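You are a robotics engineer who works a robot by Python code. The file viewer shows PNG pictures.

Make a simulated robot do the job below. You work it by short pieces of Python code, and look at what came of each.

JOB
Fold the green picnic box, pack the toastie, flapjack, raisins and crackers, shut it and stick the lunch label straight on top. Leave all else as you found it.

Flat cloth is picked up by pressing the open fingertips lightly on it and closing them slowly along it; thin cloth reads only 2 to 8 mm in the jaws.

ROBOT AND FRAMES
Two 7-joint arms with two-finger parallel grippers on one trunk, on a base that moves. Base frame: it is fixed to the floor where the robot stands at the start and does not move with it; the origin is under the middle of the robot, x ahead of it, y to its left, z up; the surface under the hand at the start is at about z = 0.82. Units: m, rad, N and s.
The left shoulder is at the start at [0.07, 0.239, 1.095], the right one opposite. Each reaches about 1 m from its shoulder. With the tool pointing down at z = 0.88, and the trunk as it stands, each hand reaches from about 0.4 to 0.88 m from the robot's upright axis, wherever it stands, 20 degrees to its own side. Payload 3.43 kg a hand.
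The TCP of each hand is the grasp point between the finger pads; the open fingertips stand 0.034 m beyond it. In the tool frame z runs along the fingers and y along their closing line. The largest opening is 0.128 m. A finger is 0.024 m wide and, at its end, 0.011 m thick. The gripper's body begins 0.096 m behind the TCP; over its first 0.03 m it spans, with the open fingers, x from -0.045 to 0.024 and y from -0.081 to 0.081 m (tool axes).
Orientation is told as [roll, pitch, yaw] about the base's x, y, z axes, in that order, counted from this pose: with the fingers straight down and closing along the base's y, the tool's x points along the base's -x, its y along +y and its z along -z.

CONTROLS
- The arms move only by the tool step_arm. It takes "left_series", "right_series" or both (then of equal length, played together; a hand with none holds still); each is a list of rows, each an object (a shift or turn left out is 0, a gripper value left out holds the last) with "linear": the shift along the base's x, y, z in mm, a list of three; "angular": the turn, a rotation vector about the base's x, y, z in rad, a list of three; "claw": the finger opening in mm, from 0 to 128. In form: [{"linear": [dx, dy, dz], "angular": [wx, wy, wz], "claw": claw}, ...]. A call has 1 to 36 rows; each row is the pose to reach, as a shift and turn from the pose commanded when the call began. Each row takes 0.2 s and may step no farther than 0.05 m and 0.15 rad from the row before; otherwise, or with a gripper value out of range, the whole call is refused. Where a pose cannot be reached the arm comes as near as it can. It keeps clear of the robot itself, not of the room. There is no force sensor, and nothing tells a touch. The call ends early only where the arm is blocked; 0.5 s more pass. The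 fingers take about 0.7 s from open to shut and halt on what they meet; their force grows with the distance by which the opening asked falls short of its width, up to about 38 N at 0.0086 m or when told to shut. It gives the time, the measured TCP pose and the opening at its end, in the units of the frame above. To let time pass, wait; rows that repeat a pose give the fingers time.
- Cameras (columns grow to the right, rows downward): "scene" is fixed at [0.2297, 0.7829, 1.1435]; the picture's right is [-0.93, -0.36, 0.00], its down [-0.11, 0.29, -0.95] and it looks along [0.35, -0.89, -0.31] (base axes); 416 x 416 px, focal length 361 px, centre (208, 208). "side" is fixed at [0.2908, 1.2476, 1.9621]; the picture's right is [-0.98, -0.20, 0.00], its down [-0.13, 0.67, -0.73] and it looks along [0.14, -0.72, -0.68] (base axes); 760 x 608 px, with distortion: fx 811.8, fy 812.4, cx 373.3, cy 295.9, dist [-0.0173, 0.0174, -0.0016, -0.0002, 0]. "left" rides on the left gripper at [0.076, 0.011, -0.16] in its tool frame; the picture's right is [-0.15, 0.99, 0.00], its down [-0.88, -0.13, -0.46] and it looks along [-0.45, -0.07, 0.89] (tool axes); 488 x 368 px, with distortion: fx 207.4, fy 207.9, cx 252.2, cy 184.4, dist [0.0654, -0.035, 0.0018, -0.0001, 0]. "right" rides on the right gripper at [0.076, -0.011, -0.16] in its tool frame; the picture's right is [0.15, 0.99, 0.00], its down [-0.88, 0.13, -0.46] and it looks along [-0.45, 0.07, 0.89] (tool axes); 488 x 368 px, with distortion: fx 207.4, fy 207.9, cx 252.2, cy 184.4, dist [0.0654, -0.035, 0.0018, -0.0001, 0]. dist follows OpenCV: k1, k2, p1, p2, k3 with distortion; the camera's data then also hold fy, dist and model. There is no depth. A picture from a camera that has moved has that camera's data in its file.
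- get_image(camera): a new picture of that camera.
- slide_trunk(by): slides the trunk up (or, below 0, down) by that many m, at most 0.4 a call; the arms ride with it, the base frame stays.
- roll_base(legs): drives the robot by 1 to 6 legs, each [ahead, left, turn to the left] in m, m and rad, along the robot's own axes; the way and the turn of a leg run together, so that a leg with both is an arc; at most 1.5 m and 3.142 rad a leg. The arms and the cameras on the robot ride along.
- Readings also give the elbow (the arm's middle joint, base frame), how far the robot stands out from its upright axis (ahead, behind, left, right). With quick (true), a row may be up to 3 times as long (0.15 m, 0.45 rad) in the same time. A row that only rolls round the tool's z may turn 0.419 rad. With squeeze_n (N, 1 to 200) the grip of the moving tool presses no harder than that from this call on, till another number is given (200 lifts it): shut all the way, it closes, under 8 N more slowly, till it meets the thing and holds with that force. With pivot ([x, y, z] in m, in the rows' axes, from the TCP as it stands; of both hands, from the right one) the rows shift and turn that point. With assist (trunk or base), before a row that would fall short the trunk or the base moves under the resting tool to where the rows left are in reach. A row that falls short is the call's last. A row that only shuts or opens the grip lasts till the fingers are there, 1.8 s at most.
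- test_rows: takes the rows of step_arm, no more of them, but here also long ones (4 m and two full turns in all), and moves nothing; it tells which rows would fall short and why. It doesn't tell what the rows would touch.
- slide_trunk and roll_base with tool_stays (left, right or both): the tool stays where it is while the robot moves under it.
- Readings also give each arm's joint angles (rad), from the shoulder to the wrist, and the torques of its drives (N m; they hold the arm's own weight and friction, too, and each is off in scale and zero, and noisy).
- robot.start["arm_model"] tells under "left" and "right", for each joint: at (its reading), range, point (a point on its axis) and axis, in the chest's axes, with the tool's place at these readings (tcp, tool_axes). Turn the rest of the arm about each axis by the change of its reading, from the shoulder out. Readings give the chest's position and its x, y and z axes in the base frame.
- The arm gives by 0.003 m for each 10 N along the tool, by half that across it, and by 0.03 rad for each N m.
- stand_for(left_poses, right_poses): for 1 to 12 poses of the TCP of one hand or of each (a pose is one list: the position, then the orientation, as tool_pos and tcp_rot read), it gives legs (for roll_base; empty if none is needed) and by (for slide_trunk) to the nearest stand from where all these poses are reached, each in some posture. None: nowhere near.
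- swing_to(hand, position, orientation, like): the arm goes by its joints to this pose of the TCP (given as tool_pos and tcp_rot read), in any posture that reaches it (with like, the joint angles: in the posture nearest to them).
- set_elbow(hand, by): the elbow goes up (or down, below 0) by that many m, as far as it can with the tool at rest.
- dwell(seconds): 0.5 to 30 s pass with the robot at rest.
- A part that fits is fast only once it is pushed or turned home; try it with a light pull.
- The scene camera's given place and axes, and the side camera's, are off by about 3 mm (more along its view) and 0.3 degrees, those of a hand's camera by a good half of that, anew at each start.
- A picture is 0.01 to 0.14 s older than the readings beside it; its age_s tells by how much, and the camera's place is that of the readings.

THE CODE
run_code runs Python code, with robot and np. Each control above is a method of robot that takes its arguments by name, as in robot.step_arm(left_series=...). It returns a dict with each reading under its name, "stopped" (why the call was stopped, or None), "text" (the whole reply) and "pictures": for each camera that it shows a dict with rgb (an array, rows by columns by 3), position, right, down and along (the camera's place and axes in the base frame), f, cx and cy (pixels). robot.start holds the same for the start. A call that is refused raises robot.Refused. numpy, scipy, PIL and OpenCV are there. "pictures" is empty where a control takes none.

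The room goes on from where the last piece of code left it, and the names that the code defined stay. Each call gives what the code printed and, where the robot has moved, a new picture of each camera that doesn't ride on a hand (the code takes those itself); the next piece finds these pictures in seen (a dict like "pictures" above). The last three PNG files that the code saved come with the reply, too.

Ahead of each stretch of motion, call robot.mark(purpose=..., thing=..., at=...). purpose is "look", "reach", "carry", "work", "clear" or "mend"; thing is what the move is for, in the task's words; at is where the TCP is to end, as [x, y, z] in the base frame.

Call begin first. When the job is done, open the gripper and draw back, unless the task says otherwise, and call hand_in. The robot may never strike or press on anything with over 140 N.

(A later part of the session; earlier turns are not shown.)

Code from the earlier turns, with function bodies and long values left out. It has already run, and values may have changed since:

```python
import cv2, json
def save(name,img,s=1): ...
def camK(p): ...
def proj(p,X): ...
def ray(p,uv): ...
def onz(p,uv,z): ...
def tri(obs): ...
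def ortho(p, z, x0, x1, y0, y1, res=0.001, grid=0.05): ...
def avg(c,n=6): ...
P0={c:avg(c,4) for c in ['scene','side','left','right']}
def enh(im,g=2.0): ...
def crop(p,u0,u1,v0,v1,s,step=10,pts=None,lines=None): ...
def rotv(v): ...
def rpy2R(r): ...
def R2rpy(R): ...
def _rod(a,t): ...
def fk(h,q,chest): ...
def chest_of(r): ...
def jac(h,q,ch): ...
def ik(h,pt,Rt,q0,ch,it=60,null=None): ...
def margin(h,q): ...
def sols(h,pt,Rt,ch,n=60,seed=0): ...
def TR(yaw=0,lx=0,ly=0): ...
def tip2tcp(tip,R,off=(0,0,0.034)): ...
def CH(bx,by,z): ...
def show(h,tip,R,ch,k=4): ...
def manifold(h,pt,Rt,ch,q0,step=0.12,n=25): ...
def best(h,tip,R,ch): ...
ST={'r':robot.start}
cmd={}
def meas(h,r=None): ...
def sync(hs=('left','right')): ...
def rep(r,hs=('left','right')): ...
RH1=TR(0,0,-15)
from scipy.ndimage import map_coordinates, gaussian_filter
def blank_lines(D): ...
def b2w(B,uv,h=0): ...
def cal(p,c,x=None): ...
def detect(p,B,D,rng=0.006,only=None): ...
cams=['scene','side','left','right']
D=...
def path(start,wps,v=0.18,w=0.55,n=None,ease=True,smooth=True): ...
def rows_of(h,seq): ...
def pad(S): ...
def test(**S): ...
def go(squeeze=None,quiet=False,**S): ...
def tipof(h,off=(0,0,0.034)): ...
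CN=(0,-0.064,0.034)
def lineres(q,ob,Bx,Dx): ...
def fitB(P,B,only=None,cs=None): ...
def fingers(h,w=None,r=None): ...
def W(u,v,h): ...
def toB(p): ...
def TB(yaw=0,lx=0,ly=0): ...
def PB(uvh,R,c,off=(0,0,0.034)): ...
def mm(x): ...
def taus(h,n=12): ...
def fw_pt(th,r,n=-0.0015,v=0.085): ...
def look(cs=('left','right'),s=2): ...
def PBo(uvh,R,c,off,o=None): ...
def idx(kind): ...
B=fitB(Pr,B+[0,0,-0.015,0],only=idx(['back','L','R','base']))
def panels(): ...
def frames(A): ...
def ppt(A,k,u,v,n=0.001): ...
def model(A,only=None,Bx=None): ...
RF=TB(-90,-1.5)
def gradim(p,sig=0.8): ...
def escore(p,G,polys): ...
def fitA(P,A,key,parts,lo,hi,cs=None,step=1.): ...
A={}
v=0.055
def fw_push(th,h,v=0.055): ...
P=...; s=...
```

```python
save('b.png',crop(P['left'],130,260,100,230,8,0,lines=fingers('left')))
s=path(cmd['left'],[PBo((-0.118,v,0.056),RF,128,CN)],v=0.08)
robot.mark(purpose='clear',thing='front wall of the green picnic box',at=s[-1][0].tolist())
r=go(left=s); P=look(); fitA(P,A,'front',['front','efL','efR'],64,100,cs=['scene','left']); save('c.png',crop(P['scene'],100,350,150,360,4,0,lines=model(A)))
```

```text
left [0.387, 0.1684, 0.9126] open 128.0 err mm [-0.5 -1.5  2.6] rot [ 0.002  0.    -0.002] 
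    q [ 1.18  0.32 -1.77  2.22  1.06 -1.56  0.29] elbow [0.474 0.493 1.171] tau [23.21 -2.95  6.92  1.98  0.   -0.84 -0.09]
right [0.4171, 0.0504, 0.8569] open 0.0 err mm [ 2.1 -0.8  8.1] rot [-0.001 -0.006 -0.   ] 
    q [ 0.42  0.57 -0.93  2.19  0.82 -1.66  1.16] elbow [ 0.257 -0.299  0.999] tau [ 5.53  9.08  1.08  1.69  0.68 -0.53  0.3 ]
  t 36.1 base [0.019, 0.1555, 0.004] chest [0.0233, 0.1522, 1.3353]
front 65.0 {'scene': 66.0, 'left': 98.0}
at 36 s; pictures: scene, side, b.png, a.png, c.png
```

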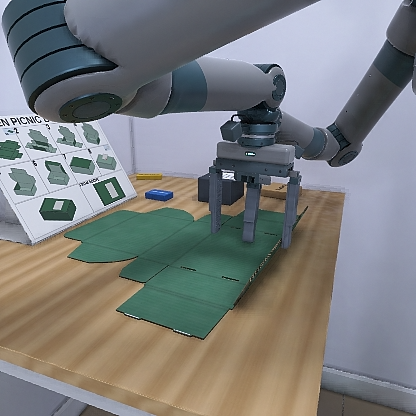

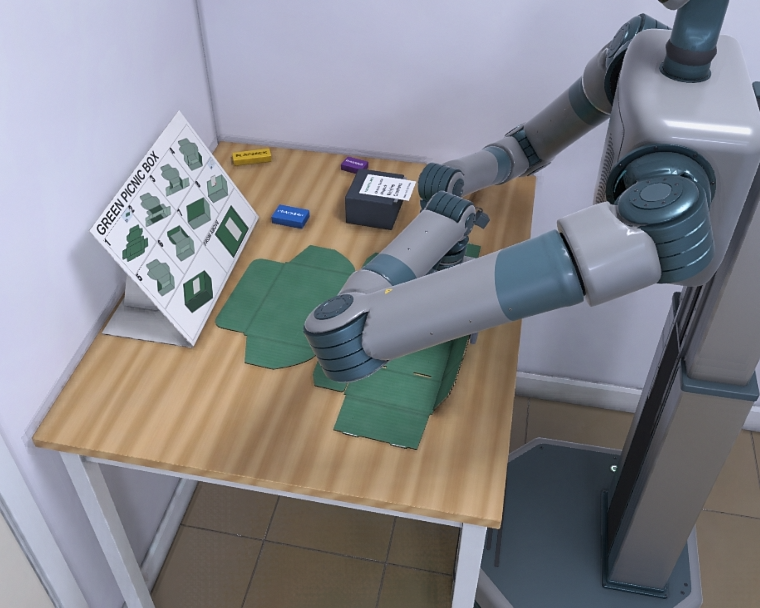

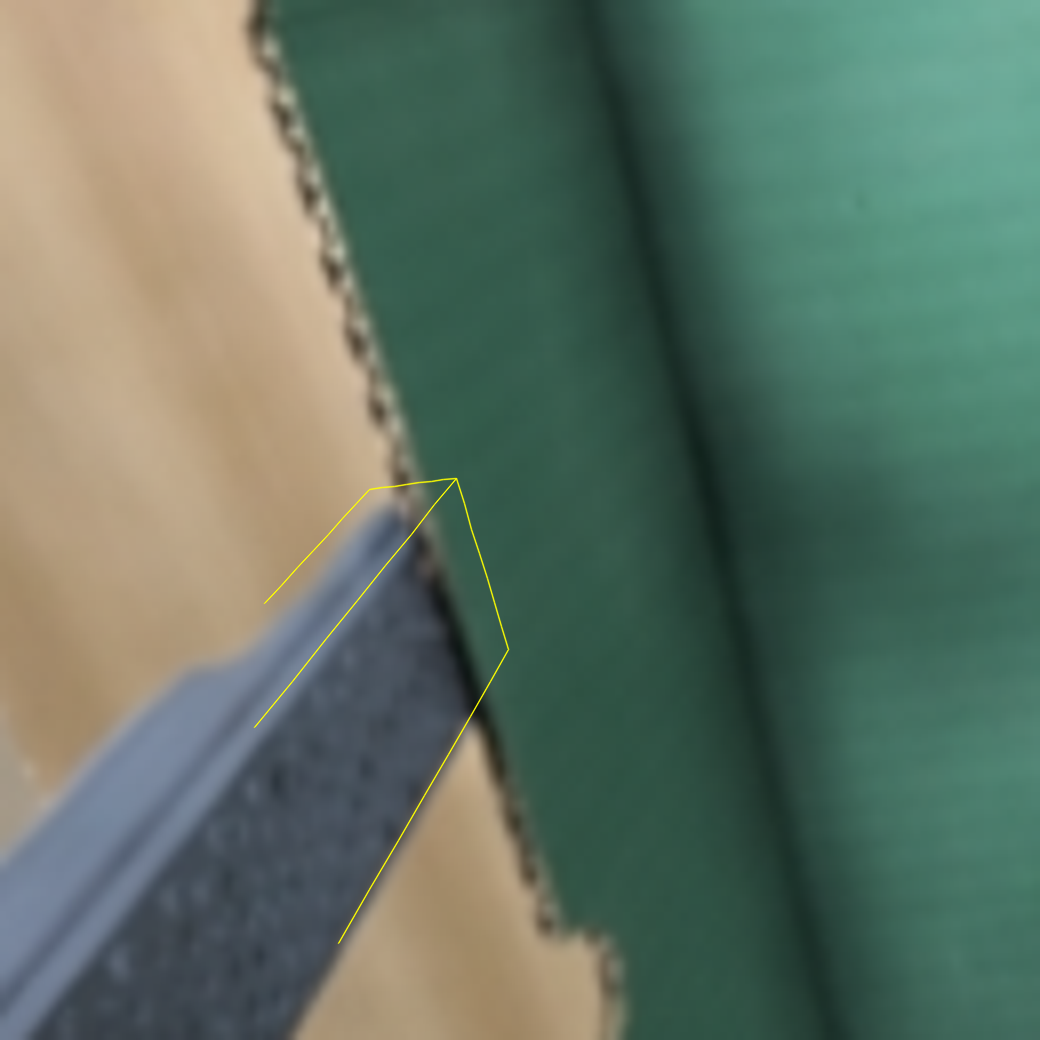

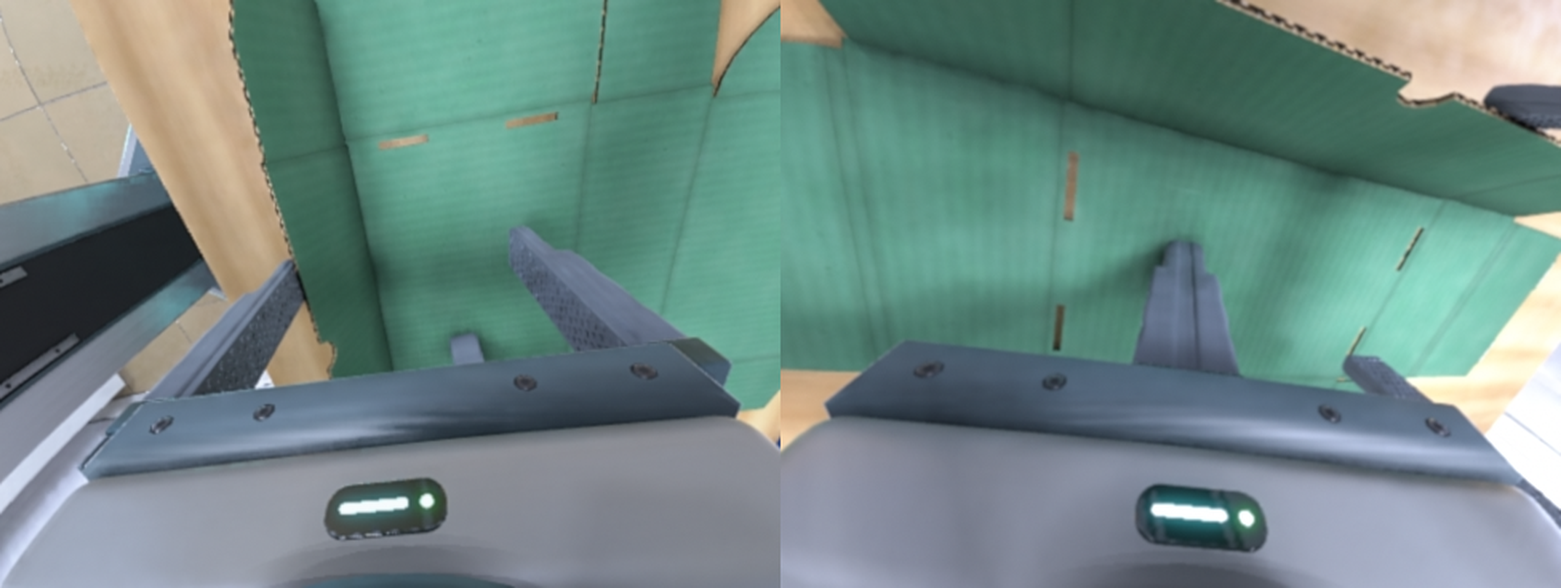

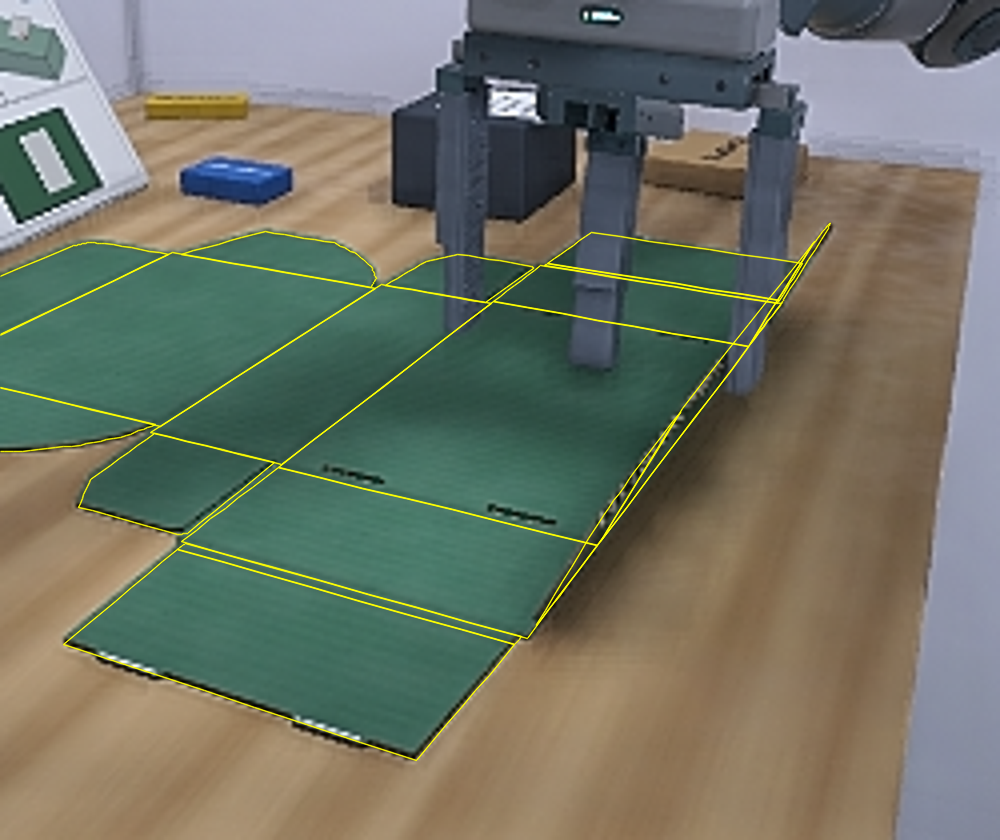

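```python
OFF=np.array([0.0008,0,-0.0024])
pr=cmd['right'][0];du=rotv([0,0,B[2]])@np.array([0.040,0,0])
sr=[[pr+[0,0,0.008],RH1,0],[pr+[0,0,0.014]+0.25*du,RH1,0],[pr+[0,0,0.014]+0.75*du,RH1,0],[pr+[0,0,0.009]+du,RH1,0],[pr+[0,0,0.003]+du,RH1,0],[pr+du,RH1,0]]
robot.mark(purpose='reach',thing='floor of the green picnic box',at=sr[-1][0].tolist())
r=go(right=sr); print(mm(toB(tipof('right'))))
P=look();B=fitB({c:avg(c,3) for c in cams},B,only=idx(['back','L','R','base']))
```

```text
left [0.3847, 0.171, 0.9137] open 128.0 err mm [-2.8  1.1  3.7] rot [ 0.002  0.    -0.002] 
    q [ 1.18  0.32 -1.77  2.22  1.06 -1.56  0.29] elbow [0.474 0.493 1.171] tau [23.75 -1.93  6.48  1.48 -0.17 -0.58 -0.12]
right [0.4545, 0.049, 0.8573] open 0.0 err mm [-0.3  1.3  8.5] rot [0.002 0.003 0.001] 
    q [ 0.47  0.55 -0.91  2.09  0.87 -1.64  1.1 ] elbow [ 0.278 -0.291  1.008] tau [13.83  9.19  3.49 -1.39 -0.87  0.08  0.29]
  t 37.6 base [0.0189, 0.1555, 0.004] chest [0.0208, 0.151, 1.3353]
[ 22.9 -50.6   4.5]
B [0.4374, 0.1109, -0.0906, 0.8225] n 86 rms 0.61
at 38 s; pictures: scene, side, a.png
```

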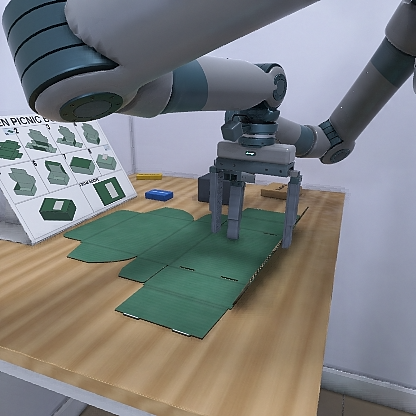

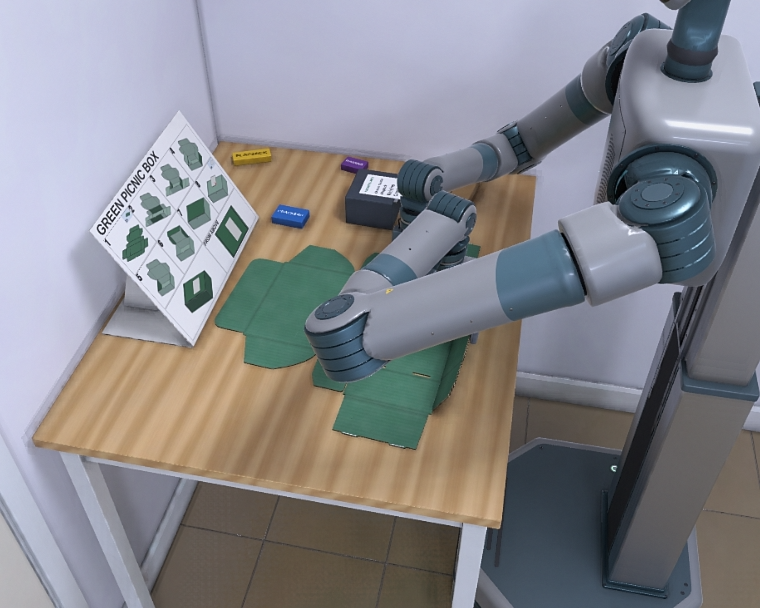

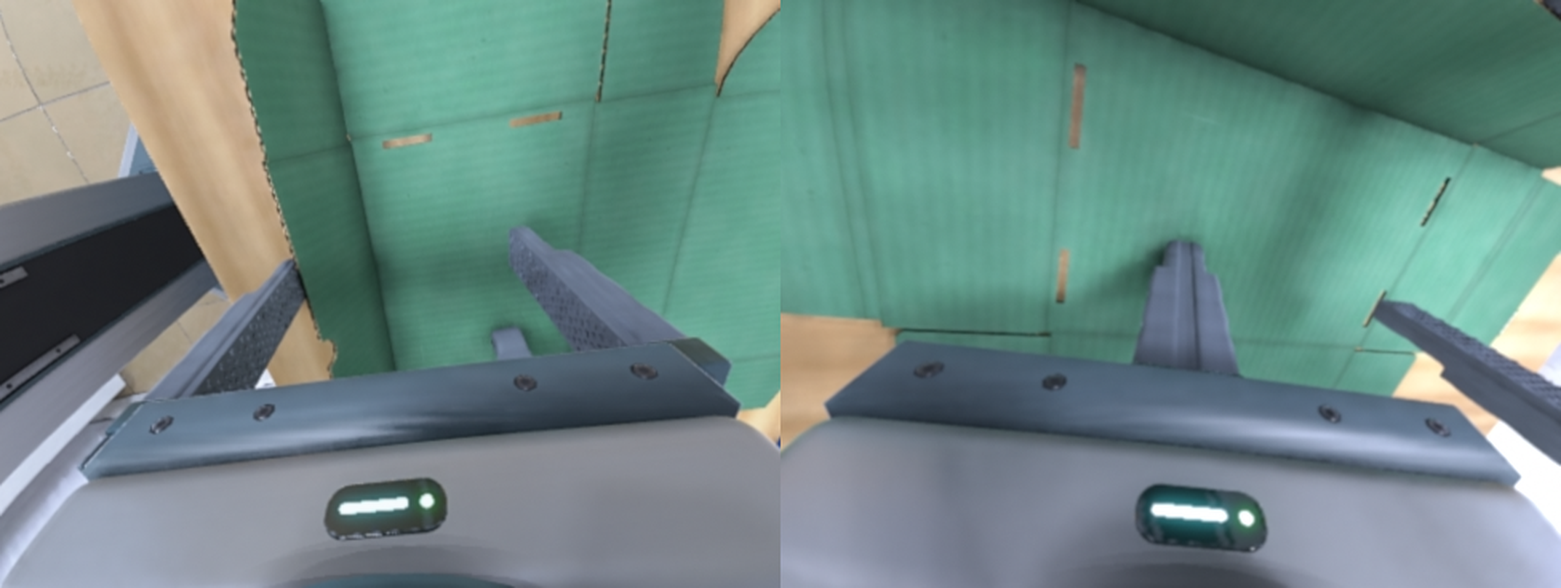

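```python
RF=TB(-90,-1.5);v=0.055
wp=[PBo((-0.10,v,0.059),RF,128,CN)]+[PBo(fw_pt(t,0.058,v=v),RF,128,CN) for t in (90,105,120,135,148,158)]
s=path(cmd['left'],wp,v=0.08)
if test(left=s):
    robot.mark(purpose='work',thing='front wall of the green picnic box',at=s[-1][0].tolist())
    r=go(left=s); P=look(); fitA(P,A,'front',['front','efL','efR'],130,175,cs=['scene','left']); save('b.png',crop(P['scene'],100,350,150,360,4,0,lines=model(A)))
    wp=[PBo(fw_pt(t,0.058,v=v),RF,128,CN) for t in (140,120,100)]+[PBo((-0.085,v,0.059),RF,128,CN),PBo((-0.11,v,0.059),RF,128,CN)]
    s=path(cmd['left'],wp,v=0.1)
    robot.mark(purpose='clear',thing='front wall of the green picnic box',at=s[-1][0].tolist())
    r=go(left=s); P=look(); fitA(P,A,'front',['front','efL','efR'],67,120,cs=['scene','left']); save('c.png',crop(P['scene'],100,350,150,360,4,0,lines=model(A)))
```

```text
TEST 8 rows: every row is in reach
left [0.4728, 0.1635, 0.8864] open 128.0 err mm [-5.   0.9  9. ] rot [ 0.005  0.048 -0.005] 
    q [ 1.22  0.32 -1.74  1.92  1.17 -1.43 -0.  ] elbow [0.479 0.497 1.182] tau [24.99  0.66  4.01 -2.63 -3.2  -0.25 -0.06]
right [0.4548, 0.049, 0.8572] open 0.0 err mm [-0.   1.3  8.4] rot [0.    0.001 0.001] 
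    q [ 0.48  0.55 -0.91  2.09  0.87 -1.64  1.1 ] elbow [ 0.28  -0.288  1.008] tau [13.03  9.61  2.87 -0.02 -0.66  0.1   0.25]
  t 39.8 base [0.0189, 0.1555, 0.004] chest [0.0195, 0.1522, 1.3326]
front 152.0 {'scene': 150.0, 'left': 153.0}
left [0.3965, 0.1715, 0.9139] open 128.0 err mm [0.1 1.6 1.6] rot [0.001 0.001 0.001] 
    q [ 1.2   0.33 -1.76  2.2   1.07 -1.55  0.26] elbow [0.478 0.499 1.175] tau [23.62 -1.54  6.27  1.8   0.02 -0.71  0.03]
right [0.455, 0.049, 0.8573] open 0.0 err mm [0.2 1.3 8.5] rot [0.    0.003 0.001] 
    q [ 0.48  0.55 -0.91  2.09  0.87 -1.65  1.1 ] elbow [ 0.28  -0.288  1.008] tau [12.54  9.18  4.35 -1.31 -0.94  0.3   0.3 ]
  t 44.1 base [0.019, 0.1555, 0.004] chest [0.0222, 0.1504, 1.3342]
front 83.0 {'scene': 83.0, 'left': 100.0}
at 44 s; pictures: scene, side, b.png, a.png, c.png
```

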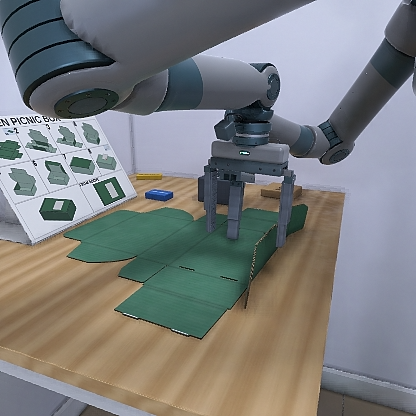

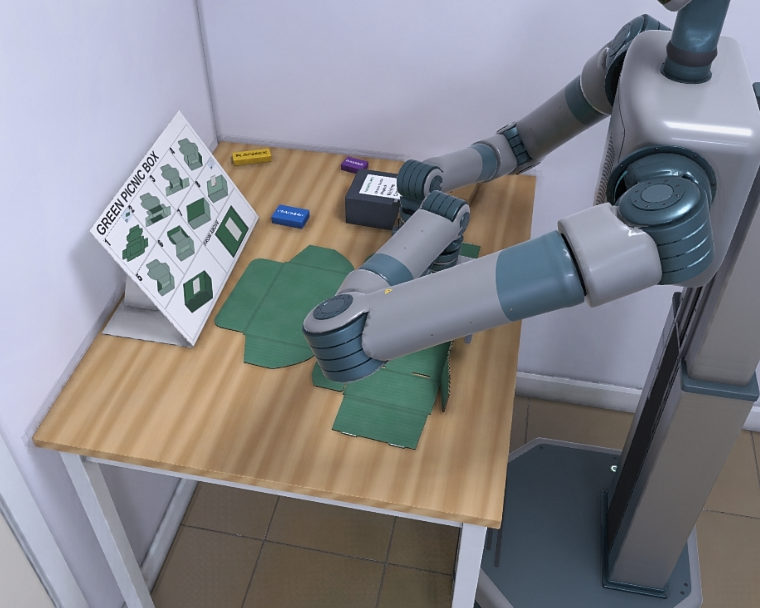

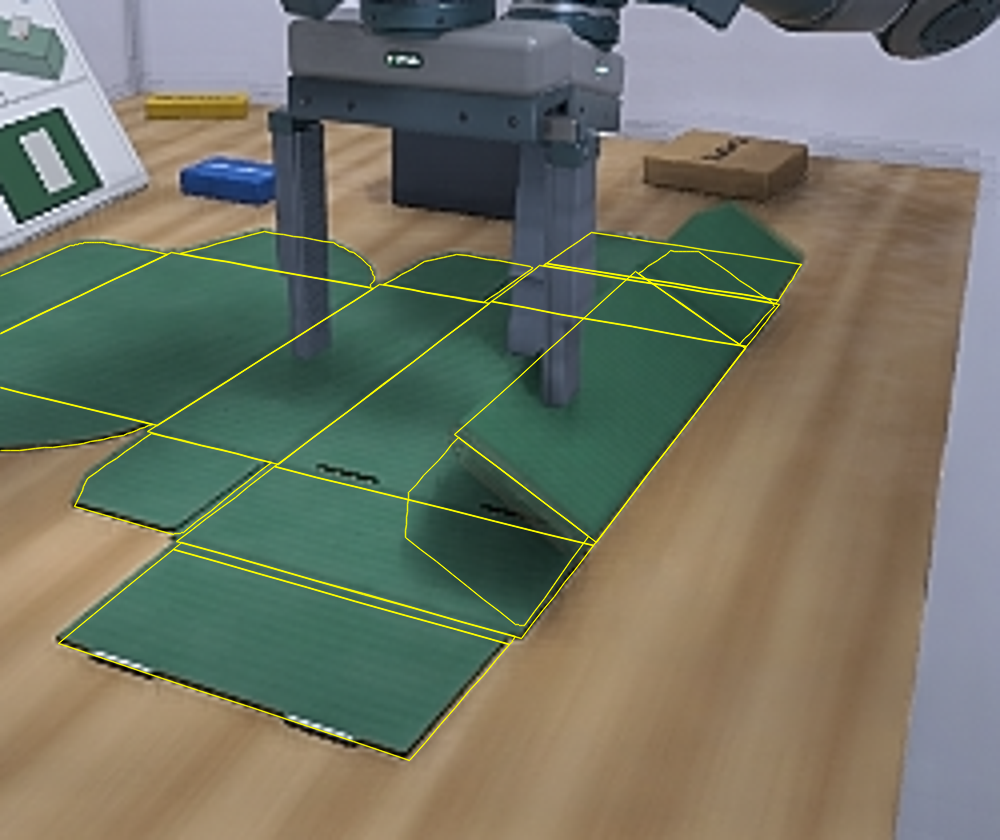

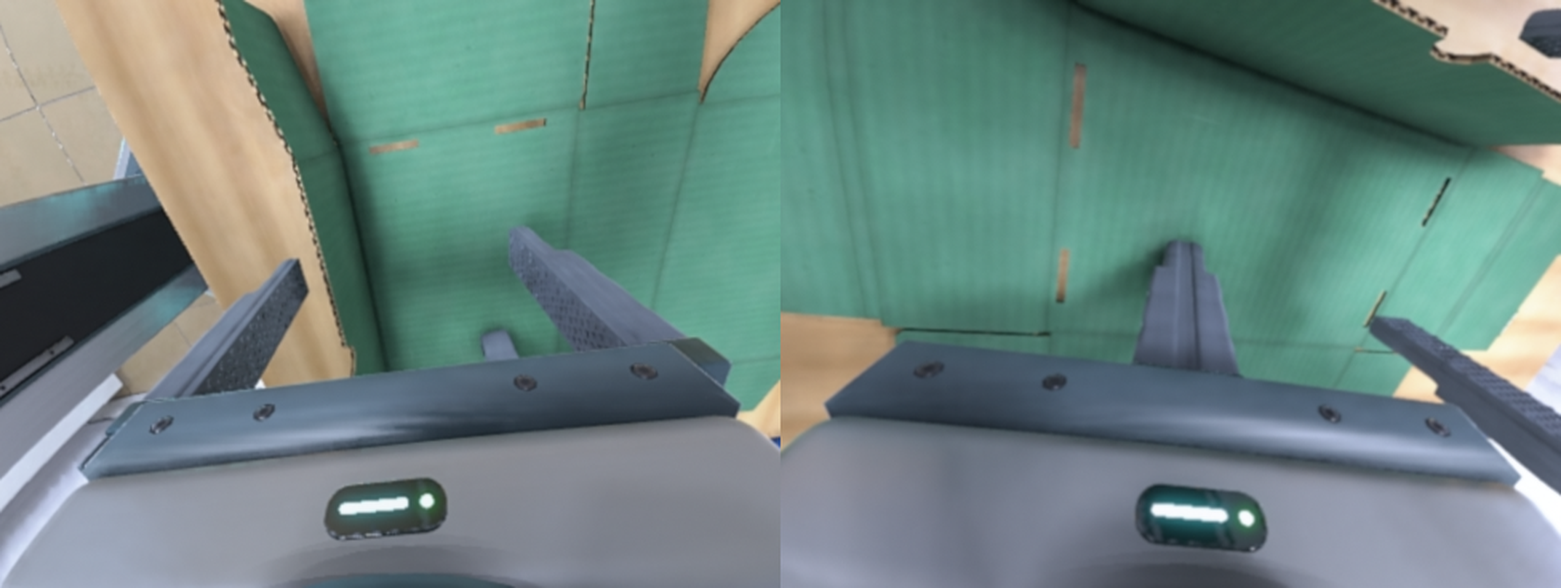

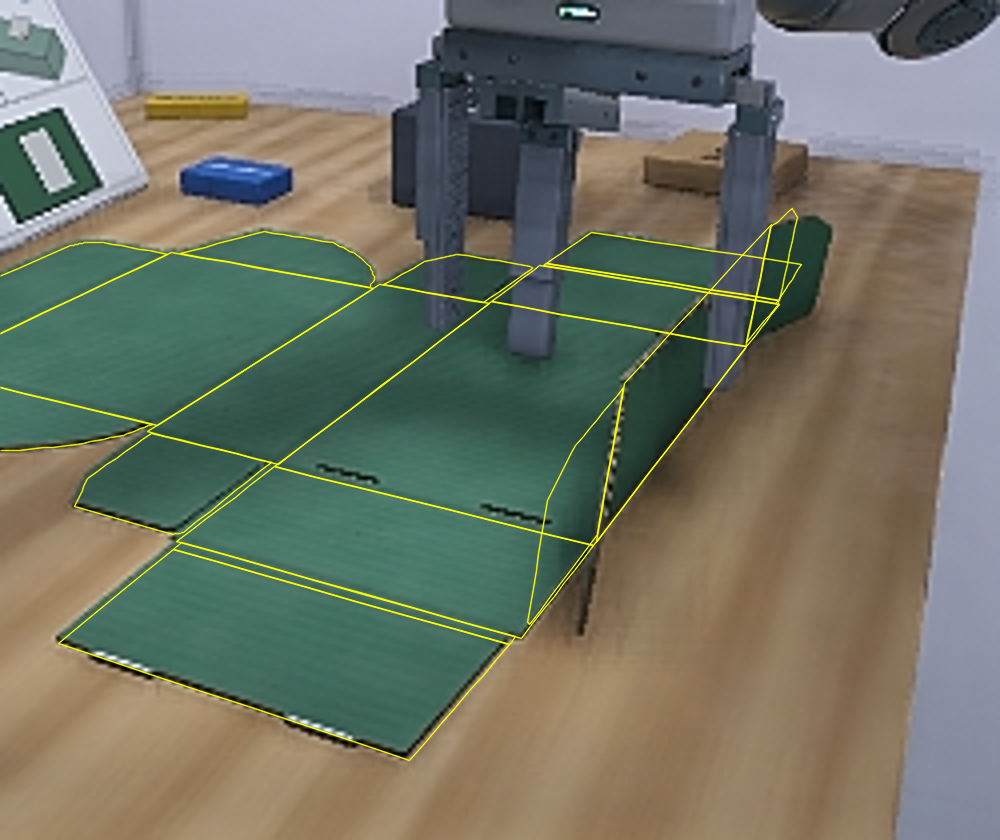

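```python
def wpt(A,k,u,v,n=0.001):
    X=ppt(A,k,u,v,n);return W(*X)
for t in range(-80,1,10):
    A_={'front':152,'efR':t};print(t,((proj(P['scene'],[wpt(A_,'efR',-.154,-.176),wpt(A_,'efR',-.1415,-.2),wpt(A_,'efR',-.0865,-.2)])-[100,150]+.5)*4).round().tolist(),mm(ppt(A_,'efR',-.0835,-.197)))
fitA(P,A,'front',['front'],70,100,cs=['scene','left','right'],step=.5)
fitA(P,A,'efL',['efL'],-50,20,cs=['scene','left','side']);fitA(P,A,'efR',['efR'],-50,20,cs=['scene'])
save('a.png',crop(P['scene'],200,330,190,320,9,0,lines=model(A,['front','efL','efR'])))
save('b.png',crop(P['left'],100,300,0,200,6,0,lines=model(A,['front','efL','efR'])))
save('c.png',crop(P['scene'],200,330,190,320,9,0))
```

```text
-80 [[692.0, 203.0], [733.0, 181.0], [814.0, 235.0]] [-114.1 -135.6   66.5]
-70 [[694.0, 202.0], [736.0, 180.0], [816.0, 234.0]] [-112.5 -148.1   63.6]
-60 [[695.0, 203.0], [736.0, 182.0], [816.0, 236.0]] [-109.9 -159.8   58.8]
-50 [[694.0, 207.0], [735.0, 188.0], [813.0, 241.0]] [-106.5 -170.5   52.2]
-40 [[692.0, 213.0], [731.0, 197.0], [807.0, 248.0]] [-102.2 -179.6   44.1]
-30 [[688.0, 220.0], [725.0, 208.0], [800.0, 259.0]] [ -97.2 -187.    34.7]
-20 [[683.0, 229.0], [717.0, 221.0], [792.0, 271.0]] [ -91.7 -192.5   24.4]
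-10 [[677.0, 239.0], [708.0, 235.0], [782.0, 286.0]] [ -85.8 -195.9   13.3]
0 [[670.0, 250.0], [698.0, 251.0], [771.0, 301.0]] [ -79.7 -197.     1.9]
front 83.0 {'scene': 83.0, 'left': 100.0, 'right': 84.0}
efL -18.0 {'scene': -18.0, 'left': -17.0, 'side': 0.0}
efR -16.0 {'scene': -16.0}
at 44 s; pictures: a.png, b.png, c.png
```

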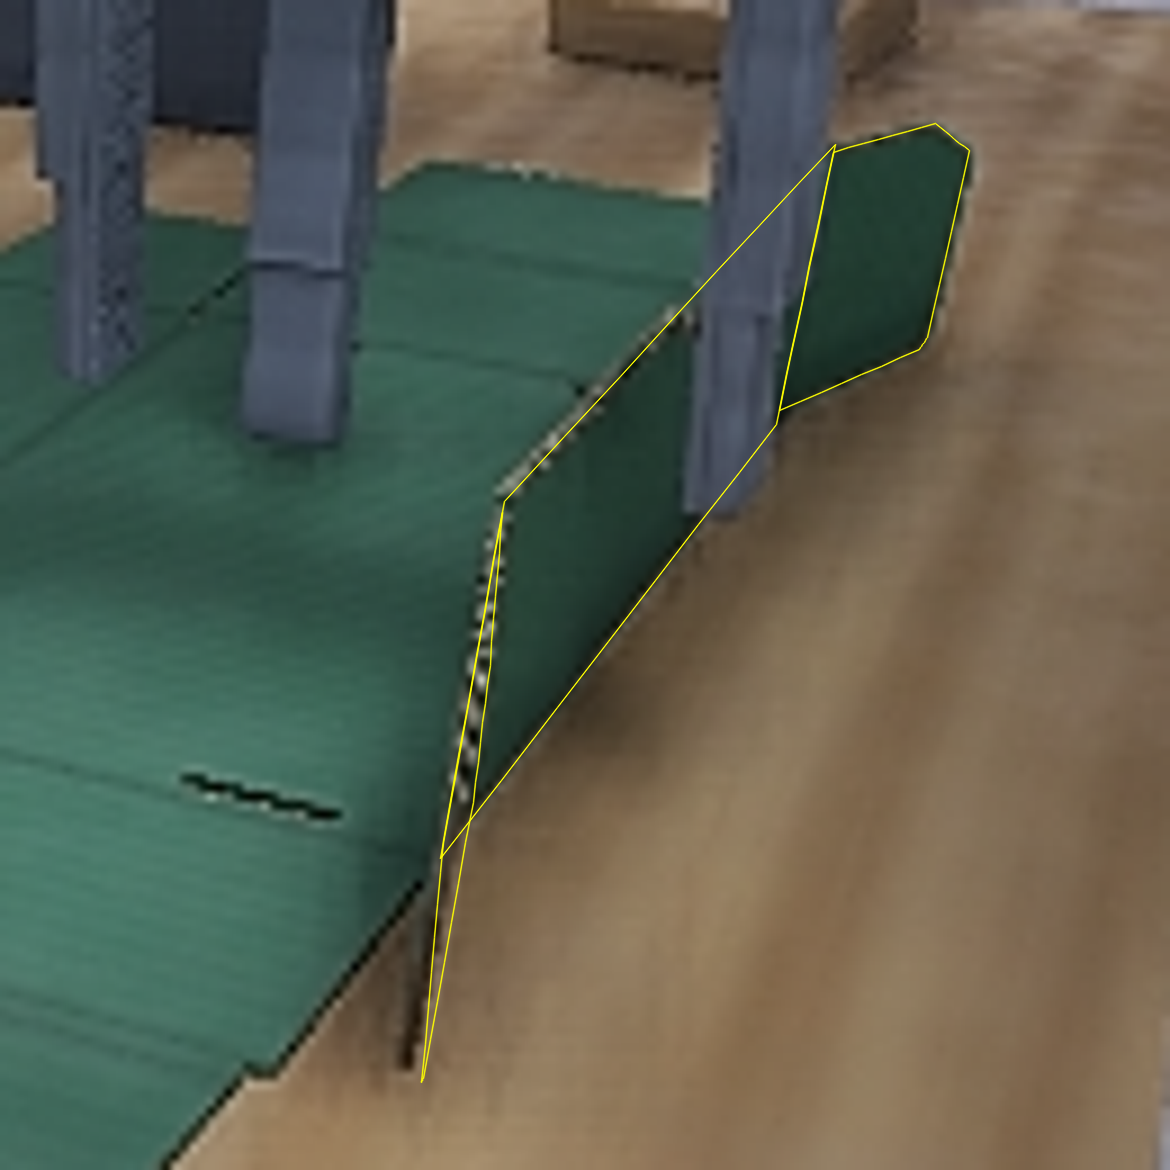

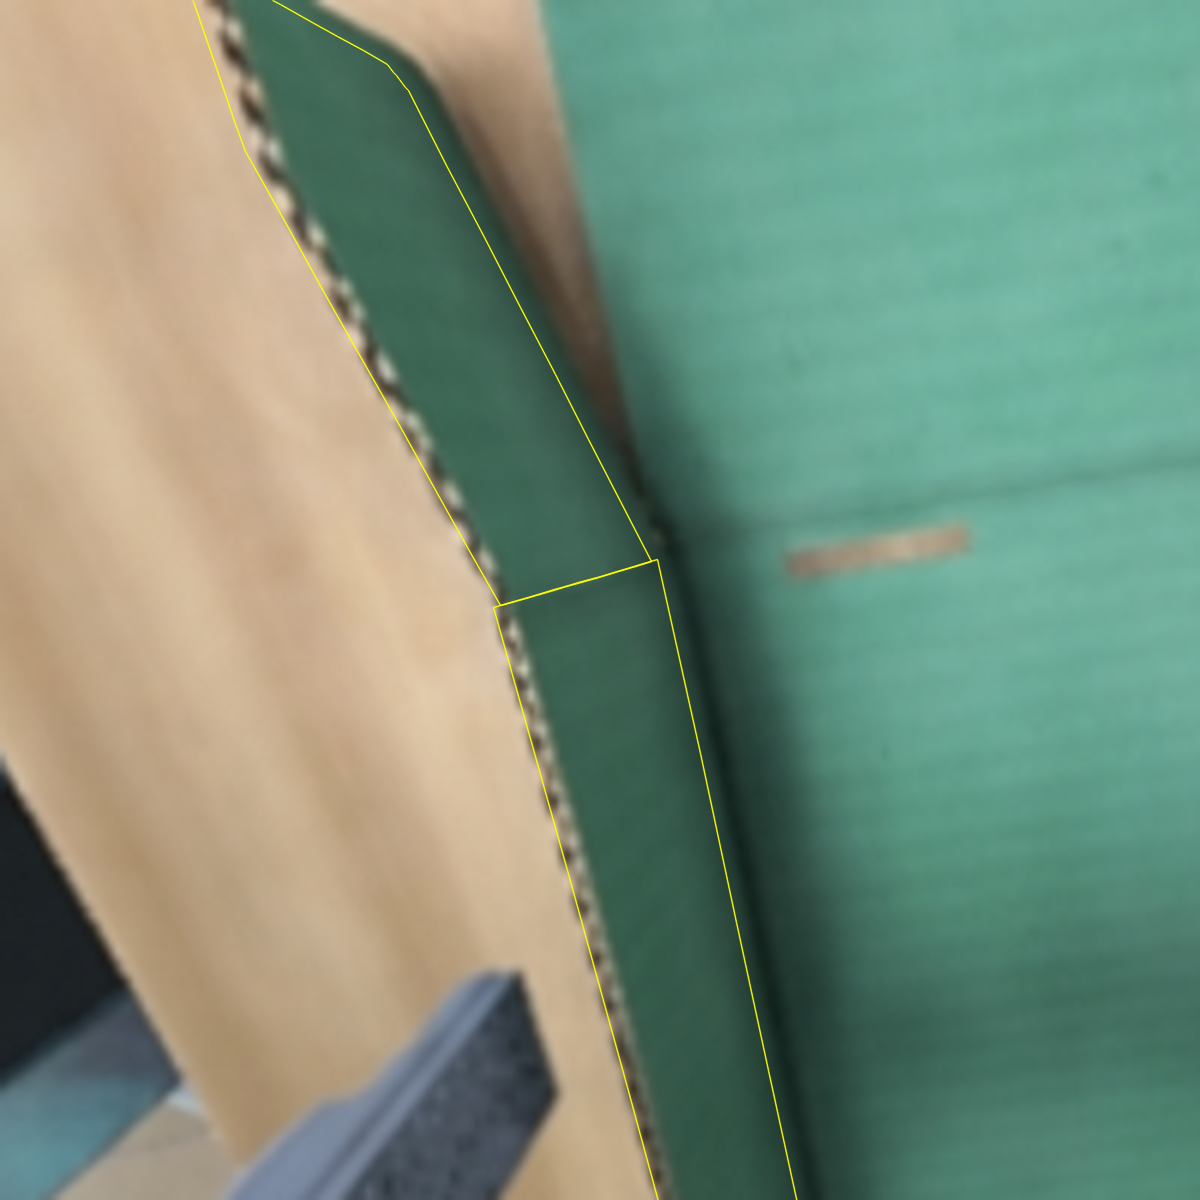

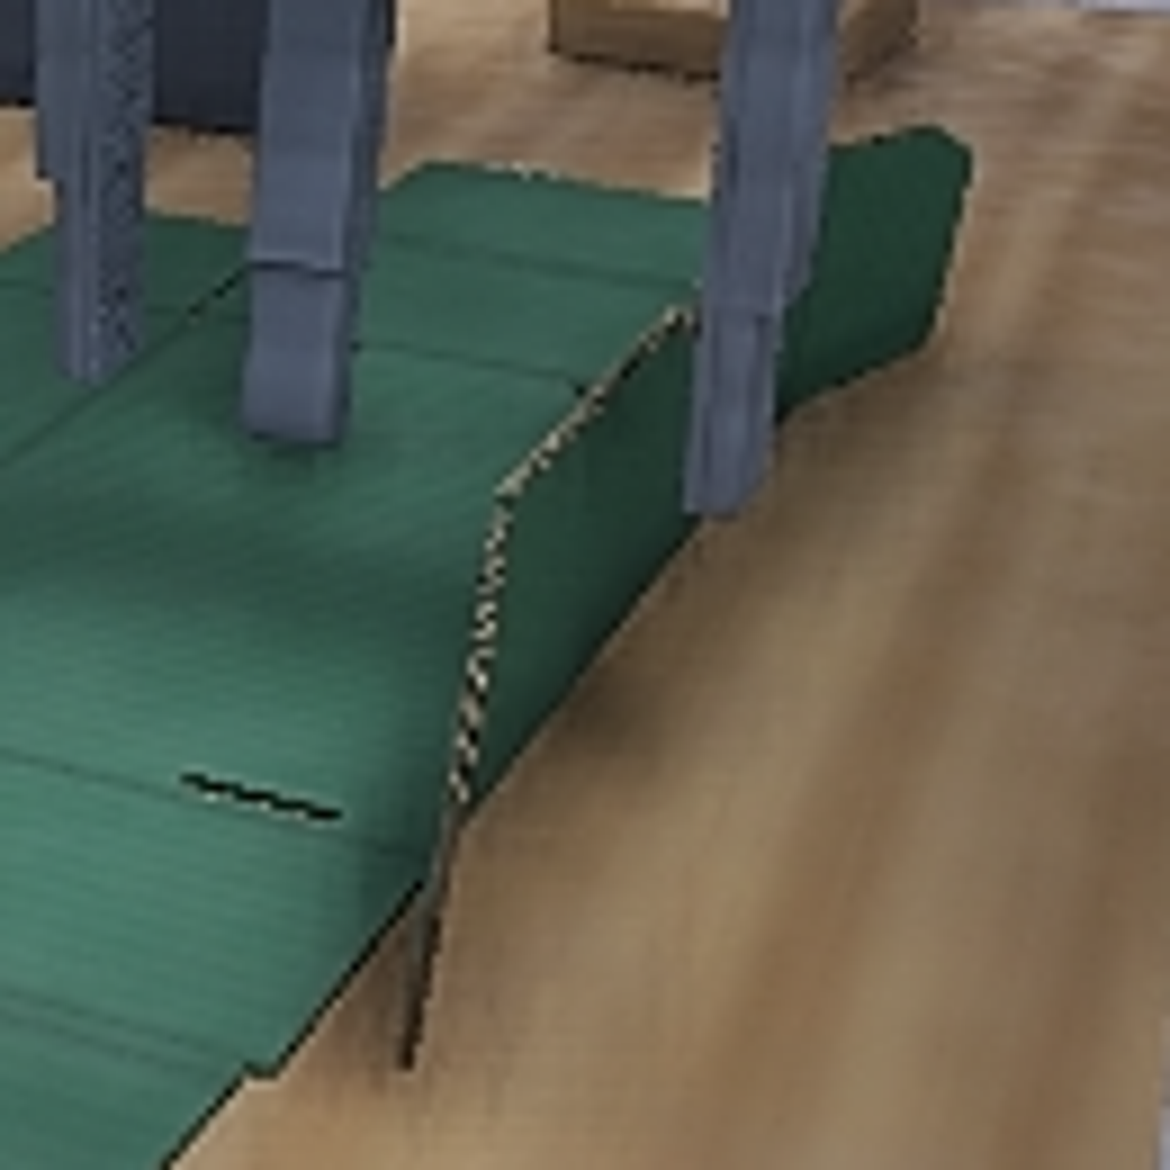

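```python
RT=TB(-90,1.5);CF=(0,0.064,0.034)
sl=path(cmd['left'],[PBo((-0.108,0.055,0.095),RF,128,CN),PBo((-0.06,0.056,0.115),RF,128,CN),PBo((0.25,0.055,0.09),RT,128,CF),PBo((0.357,0.05,0.035),RT,128,CF)],v=0.18)
pr=cmd['right'][0]
sr=[[pr+[0,0,0.002],RH1,0]]+[[pr+[0,0,0.003],RH1,0]]*3
sr+=path(sr[-1],[(pr+[-0.046,0.002,0.003],RH1,0)],v=0.04)+[[pr+[-0.045,0.002,0.0],RH1,0]]
if test(left=sl,right=sr):
    robot.mark(purpose='reach',thing='lid of the green picnic box',at=sl[-1][0].tolist())
    r=go(left=sl,right=sr);P=look()
    Pr={c:avg(c,3) for c in cams}
    for d in (0.03,0.04,0.045): fitB(Pr,B+[-d,0,0,0],only=idx(['back','L','R','base']))
```

```text
TEST 12 rows: every row is in reach
left [0.7345, 0.1346, 0.89] open 128.0 err mm [-0.9  0.5  1.7] rot [-0.002  0.001 -0.002] 
    q [ 1.28  0.01 -1.61  0.85  1.4  -1.36 -0.8 ] elbow [0.5   0.363 1.211] tau [35.16 -3.56  5.72  0.43 -0.17 -0.63 -0.05]
right [0.414, 0.0493, 0.857] open 0.0 err mm [ 4.2 -0.4  8.2] rot [ 0.002 -0.012 -0.003] 
    q [ 0.41  0.58 -0.93  2.21  0.81 -1.66  1.17] elbow [ 0.253 -0.301  1.002] tau [ 5.43  9.73  1.12  1.1   1.04 -0.76  0.28]
  t 47.1 base [0.019, 0.1555, 0.004] chest [0.0243, 0.1515, 1.3332]
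B [0.4075, 0.1136, -0.1187, 0.8225] n 95 rms 1.33
code18:5: RuntimeWarning: invalid value encountered in divide
  u0=proj(q,b2w(Bx,A+s*(E-A)));u1=proj(q,b2w(Bx,A+(s+0.01)*(E-A)));d=u1-u0;d/=np.linalg.norm(d,axis=1)[:,None]
B [0.4074, 0.1137, -0.1188, 0.8225] n 94 rms 1.33
B [0.3871, 0.1162, -0.1202, 0.8225] n 21 rms 0.60
at 47 s; pictures: scene, side, a.png
```

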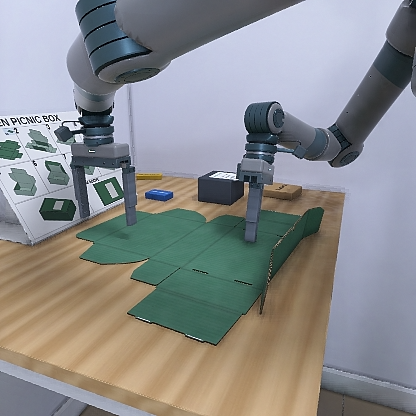

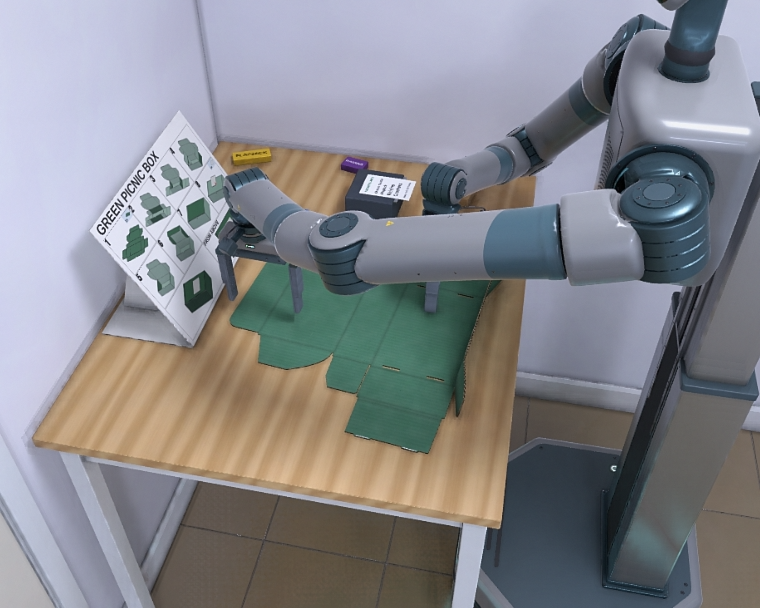

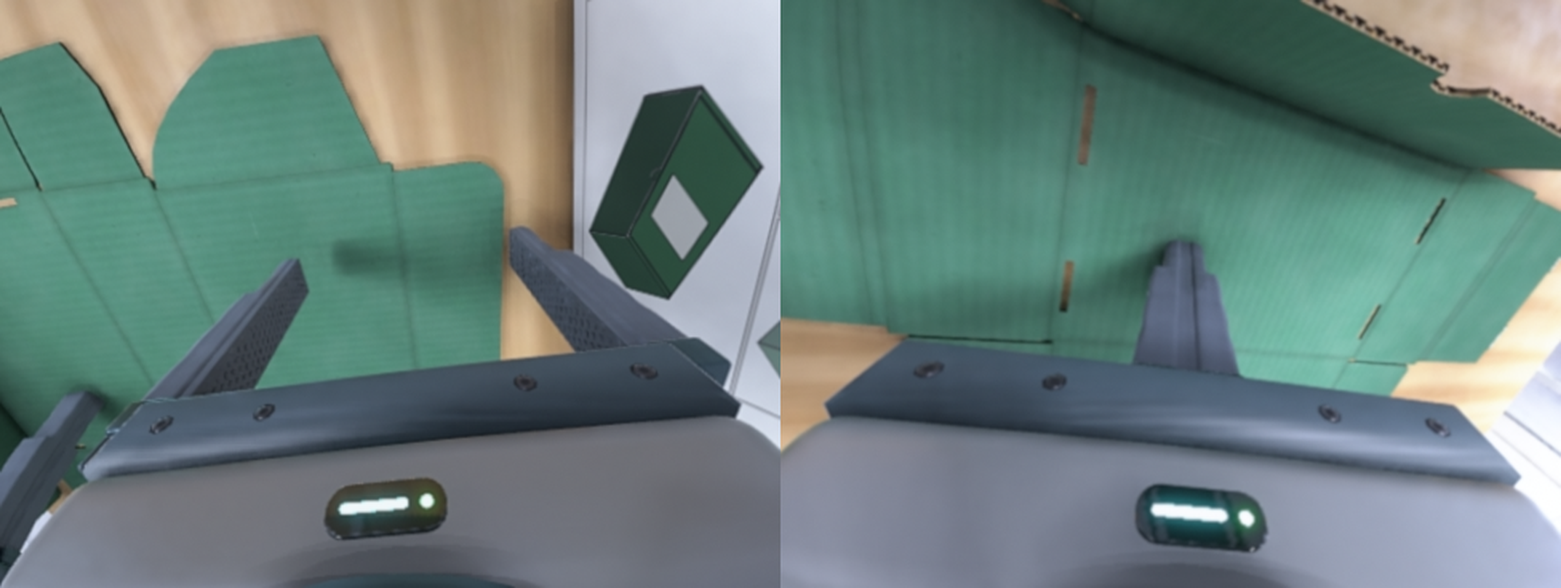

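```python
def mount(p,h,r):
    t,R=meas(h,r);Rc=np.array([p['right'],p['down'],p['along']]);return R.T@(np.array(p['position'])-t),Rc@R
for p,h,r_ in ((P0['left'],'left',robot.start),(Pr['left'],'left',ST['r']),(P0['right'],'right',robot.start),(Pr['right'],'right',ST['r'])):
    m=mount(p,h,r_);print(mm(m[0]),m[1].ravel().round(4).tolist())
only=idx(['back','L','R','base'])
Bs=fitB(Pr,[0.4075,0.1136,-0.1187,0.8225],only,['scene','side']);Bl=fitB(Pr,Bs,only,['left']);Br=fitB(Pr,Bs,only,['right'])
B=Bs.copy()
save('a.png',crop(cal(Pr['left'],'left'),80,400,10,240,5,0,lines=fingers('left')+model(A,['lid','tuck','flL','back'])))
print(mm(toB(tipof('left',CF))),mm(toB(tipof('right'))))
```

```text
[  75.    12.9 -160.3] [-0.147, 0.9892, 0.0003, -0.8799, -0.1307, -0.4567, -0.4517, -0.0674, 0.8896]
[  78.1   11.5 -160. ] [-0.1454, 0.9893, -0.0013, -0.8816, -0.1302, -0.4538, -0.449, -0.0648, 0.8911]
[  74.3  -13.6 -158.5] [0.1459, 0.9893, -0.0017, -0.88, 0.1289, -0.4572, -0.4521, 0.0682, 0.8894]
[  75.9  -11.7 -158. ] [0.1481, 0.9889, 0.0004, -0.8812, 0.1322, -0.454, -0.449, 0.0669, 0.8911]
B [0.407, 0.1145, -0.1203, 0.8225] n 63 rms 0.29
B [0.4073, 0.1129, -0.1162, 0.8225] n 20 rms 0.69
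B [0.4086, 0.1142, -0.1187, 0.8225] n 11 rms 1.89
[385.8  61.   34.3] [ 14.1 -55.    4.2]
at 47 s; pictures: a.png
```

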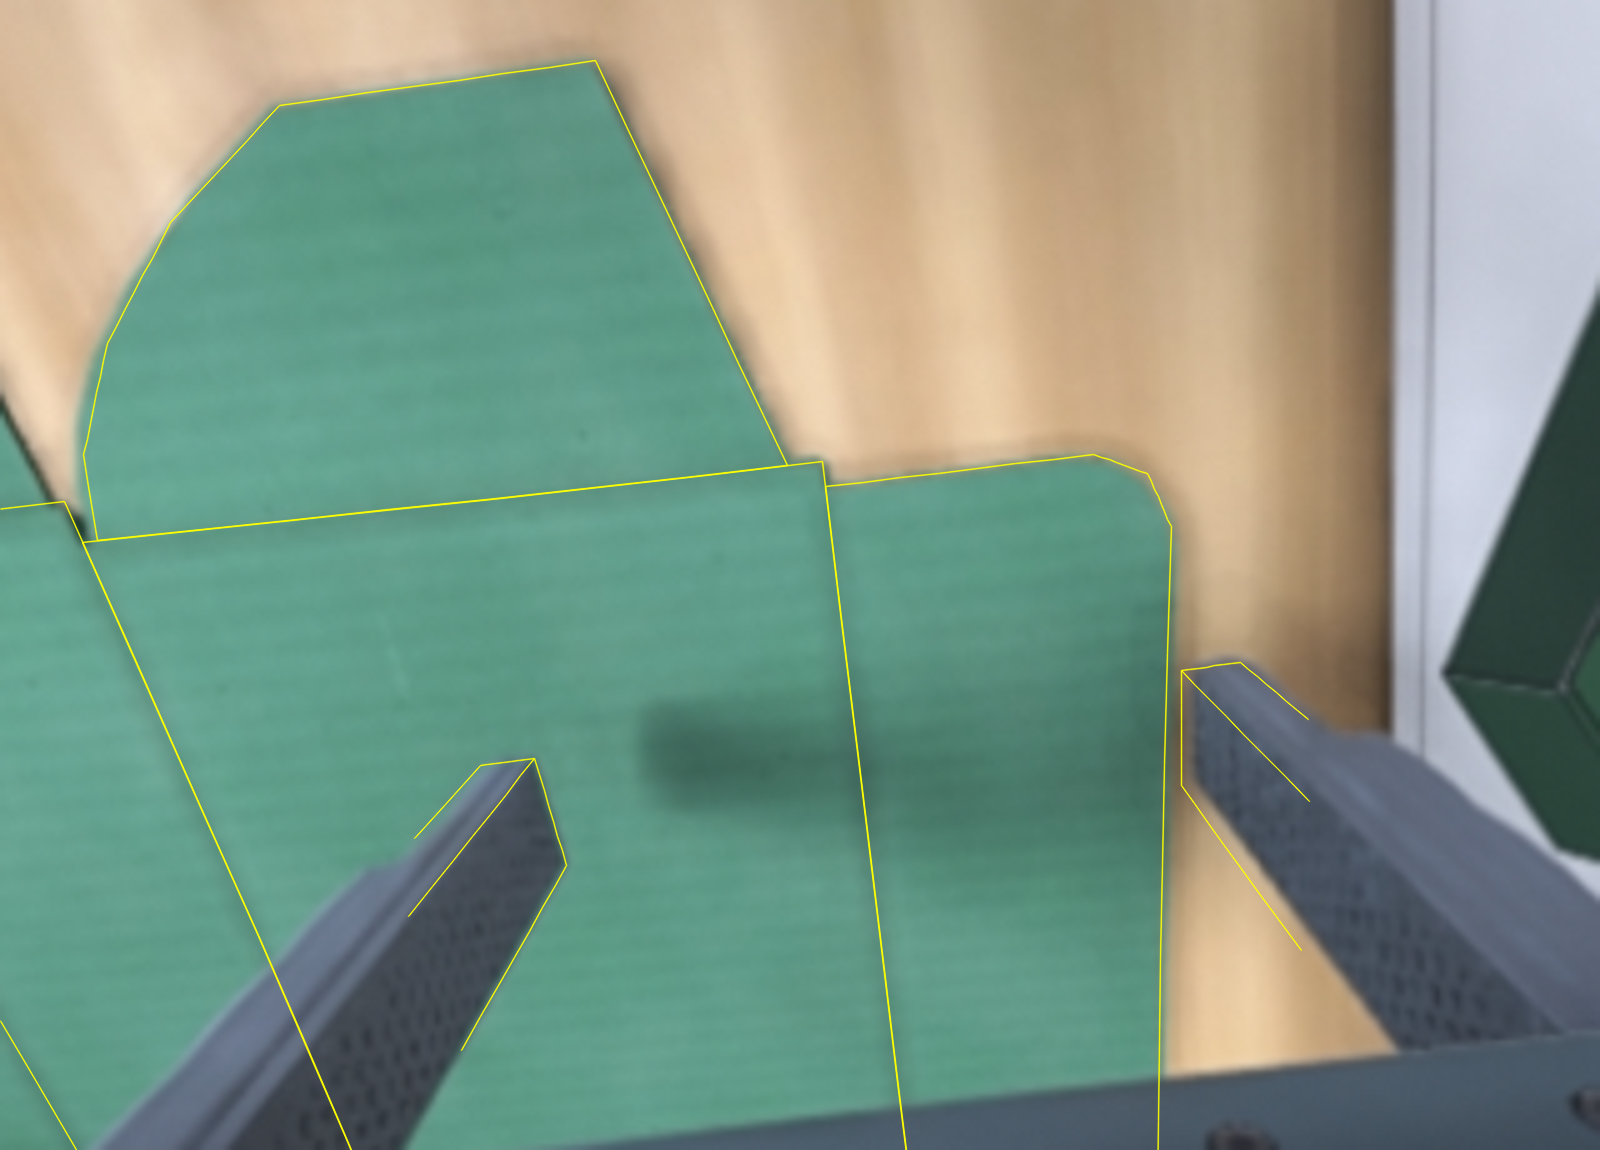

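```python
OFF=np.array([0.001,0,-0.002]);RT=TB(-90,1.5);v=0.055
def tk_pt(th,r,n=-0.0015,v=0.055):
    t=np.radians(th); return (D['lid']+r*np.cos(t)-n*np.sin(t),v,0.001+r*np.sin(t)+n*np.cos(t))
s=path(cmd['left'],[PBo((0.397,v,0.02),RT,128,CF),PBo((0.397,v,0.004),RT,128,CF)],v=0.09)
s+=[PBo((0.396,v,-0.0012),RT,128,CF),PBo((0.392,v,-0.0015),RT,128,CF),PBo((0.3875,v,-0.0012),RT,128,CF)]
s+=[PBo(tk_pt(t,r_),RT,128,CF) for t,r_ in ((3,0.0675),(9,0.067),(17,0.0665),(27,0.0665),(38,0.0665),(49,0.067),(58,0.0675))]
sr=path(cmd['right'],[(cmd['right'][0]+[0.0045,0,-0.0005],None,0)],n=2)
if test(left=s,right=sr):
    robot.mark(purpose='work',thing='tuck flap of the green picnic box',at=s[-1][0].tolist())
    r=go(left=s,right=sr); print(mm(toB(tipof('left',CF))),mm(tk_pt(58,0.0675)),mm(toB(tipof('right'))))
    P=look(); A['tuck']=56;save('b.png',crop(P['scene'],40,290,140,340,5,0,lines=model(A)))
```

```text
TEST 13 rows: every row is in reach
left [0.7034, 0.1343, 0.9132] open 128.0 err mm [-2.3  0.4  2.1] rot [-0.    -0.002  0.002] 
    q [ 1.31  0.09 -1.62  1.07  1.39 -1.4  -0.68] elbow [0.504 0.395 1.219] tau [35.61 -4.85  7.09 -0.67  0.01 -0.73 -0.13]
right [0.4144, 0.0489, 0.8568] open 0.0 err mm [ 0.1 -0.8  8.5] rot [-0.002  0.004  0.003] 
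    q [ 0.42  0.57 -0.92  2.2   0.83 -1.67  1.16] elbow [ 0.256 -0.298  1.   ] tau [12.57  9.26  4.19 -1.88 -1.12  0.21  0.25]
  t 50.3 base [0.0187, 0.1554, 0.004] chest [0.0234, 0.1514, 1.3321]
[355.   55.4  57.7] [356.3  55.   57.4] [ 14.  -55.6   3.9]
at 50 s; pictures: scene, side, a.png, b.png
```

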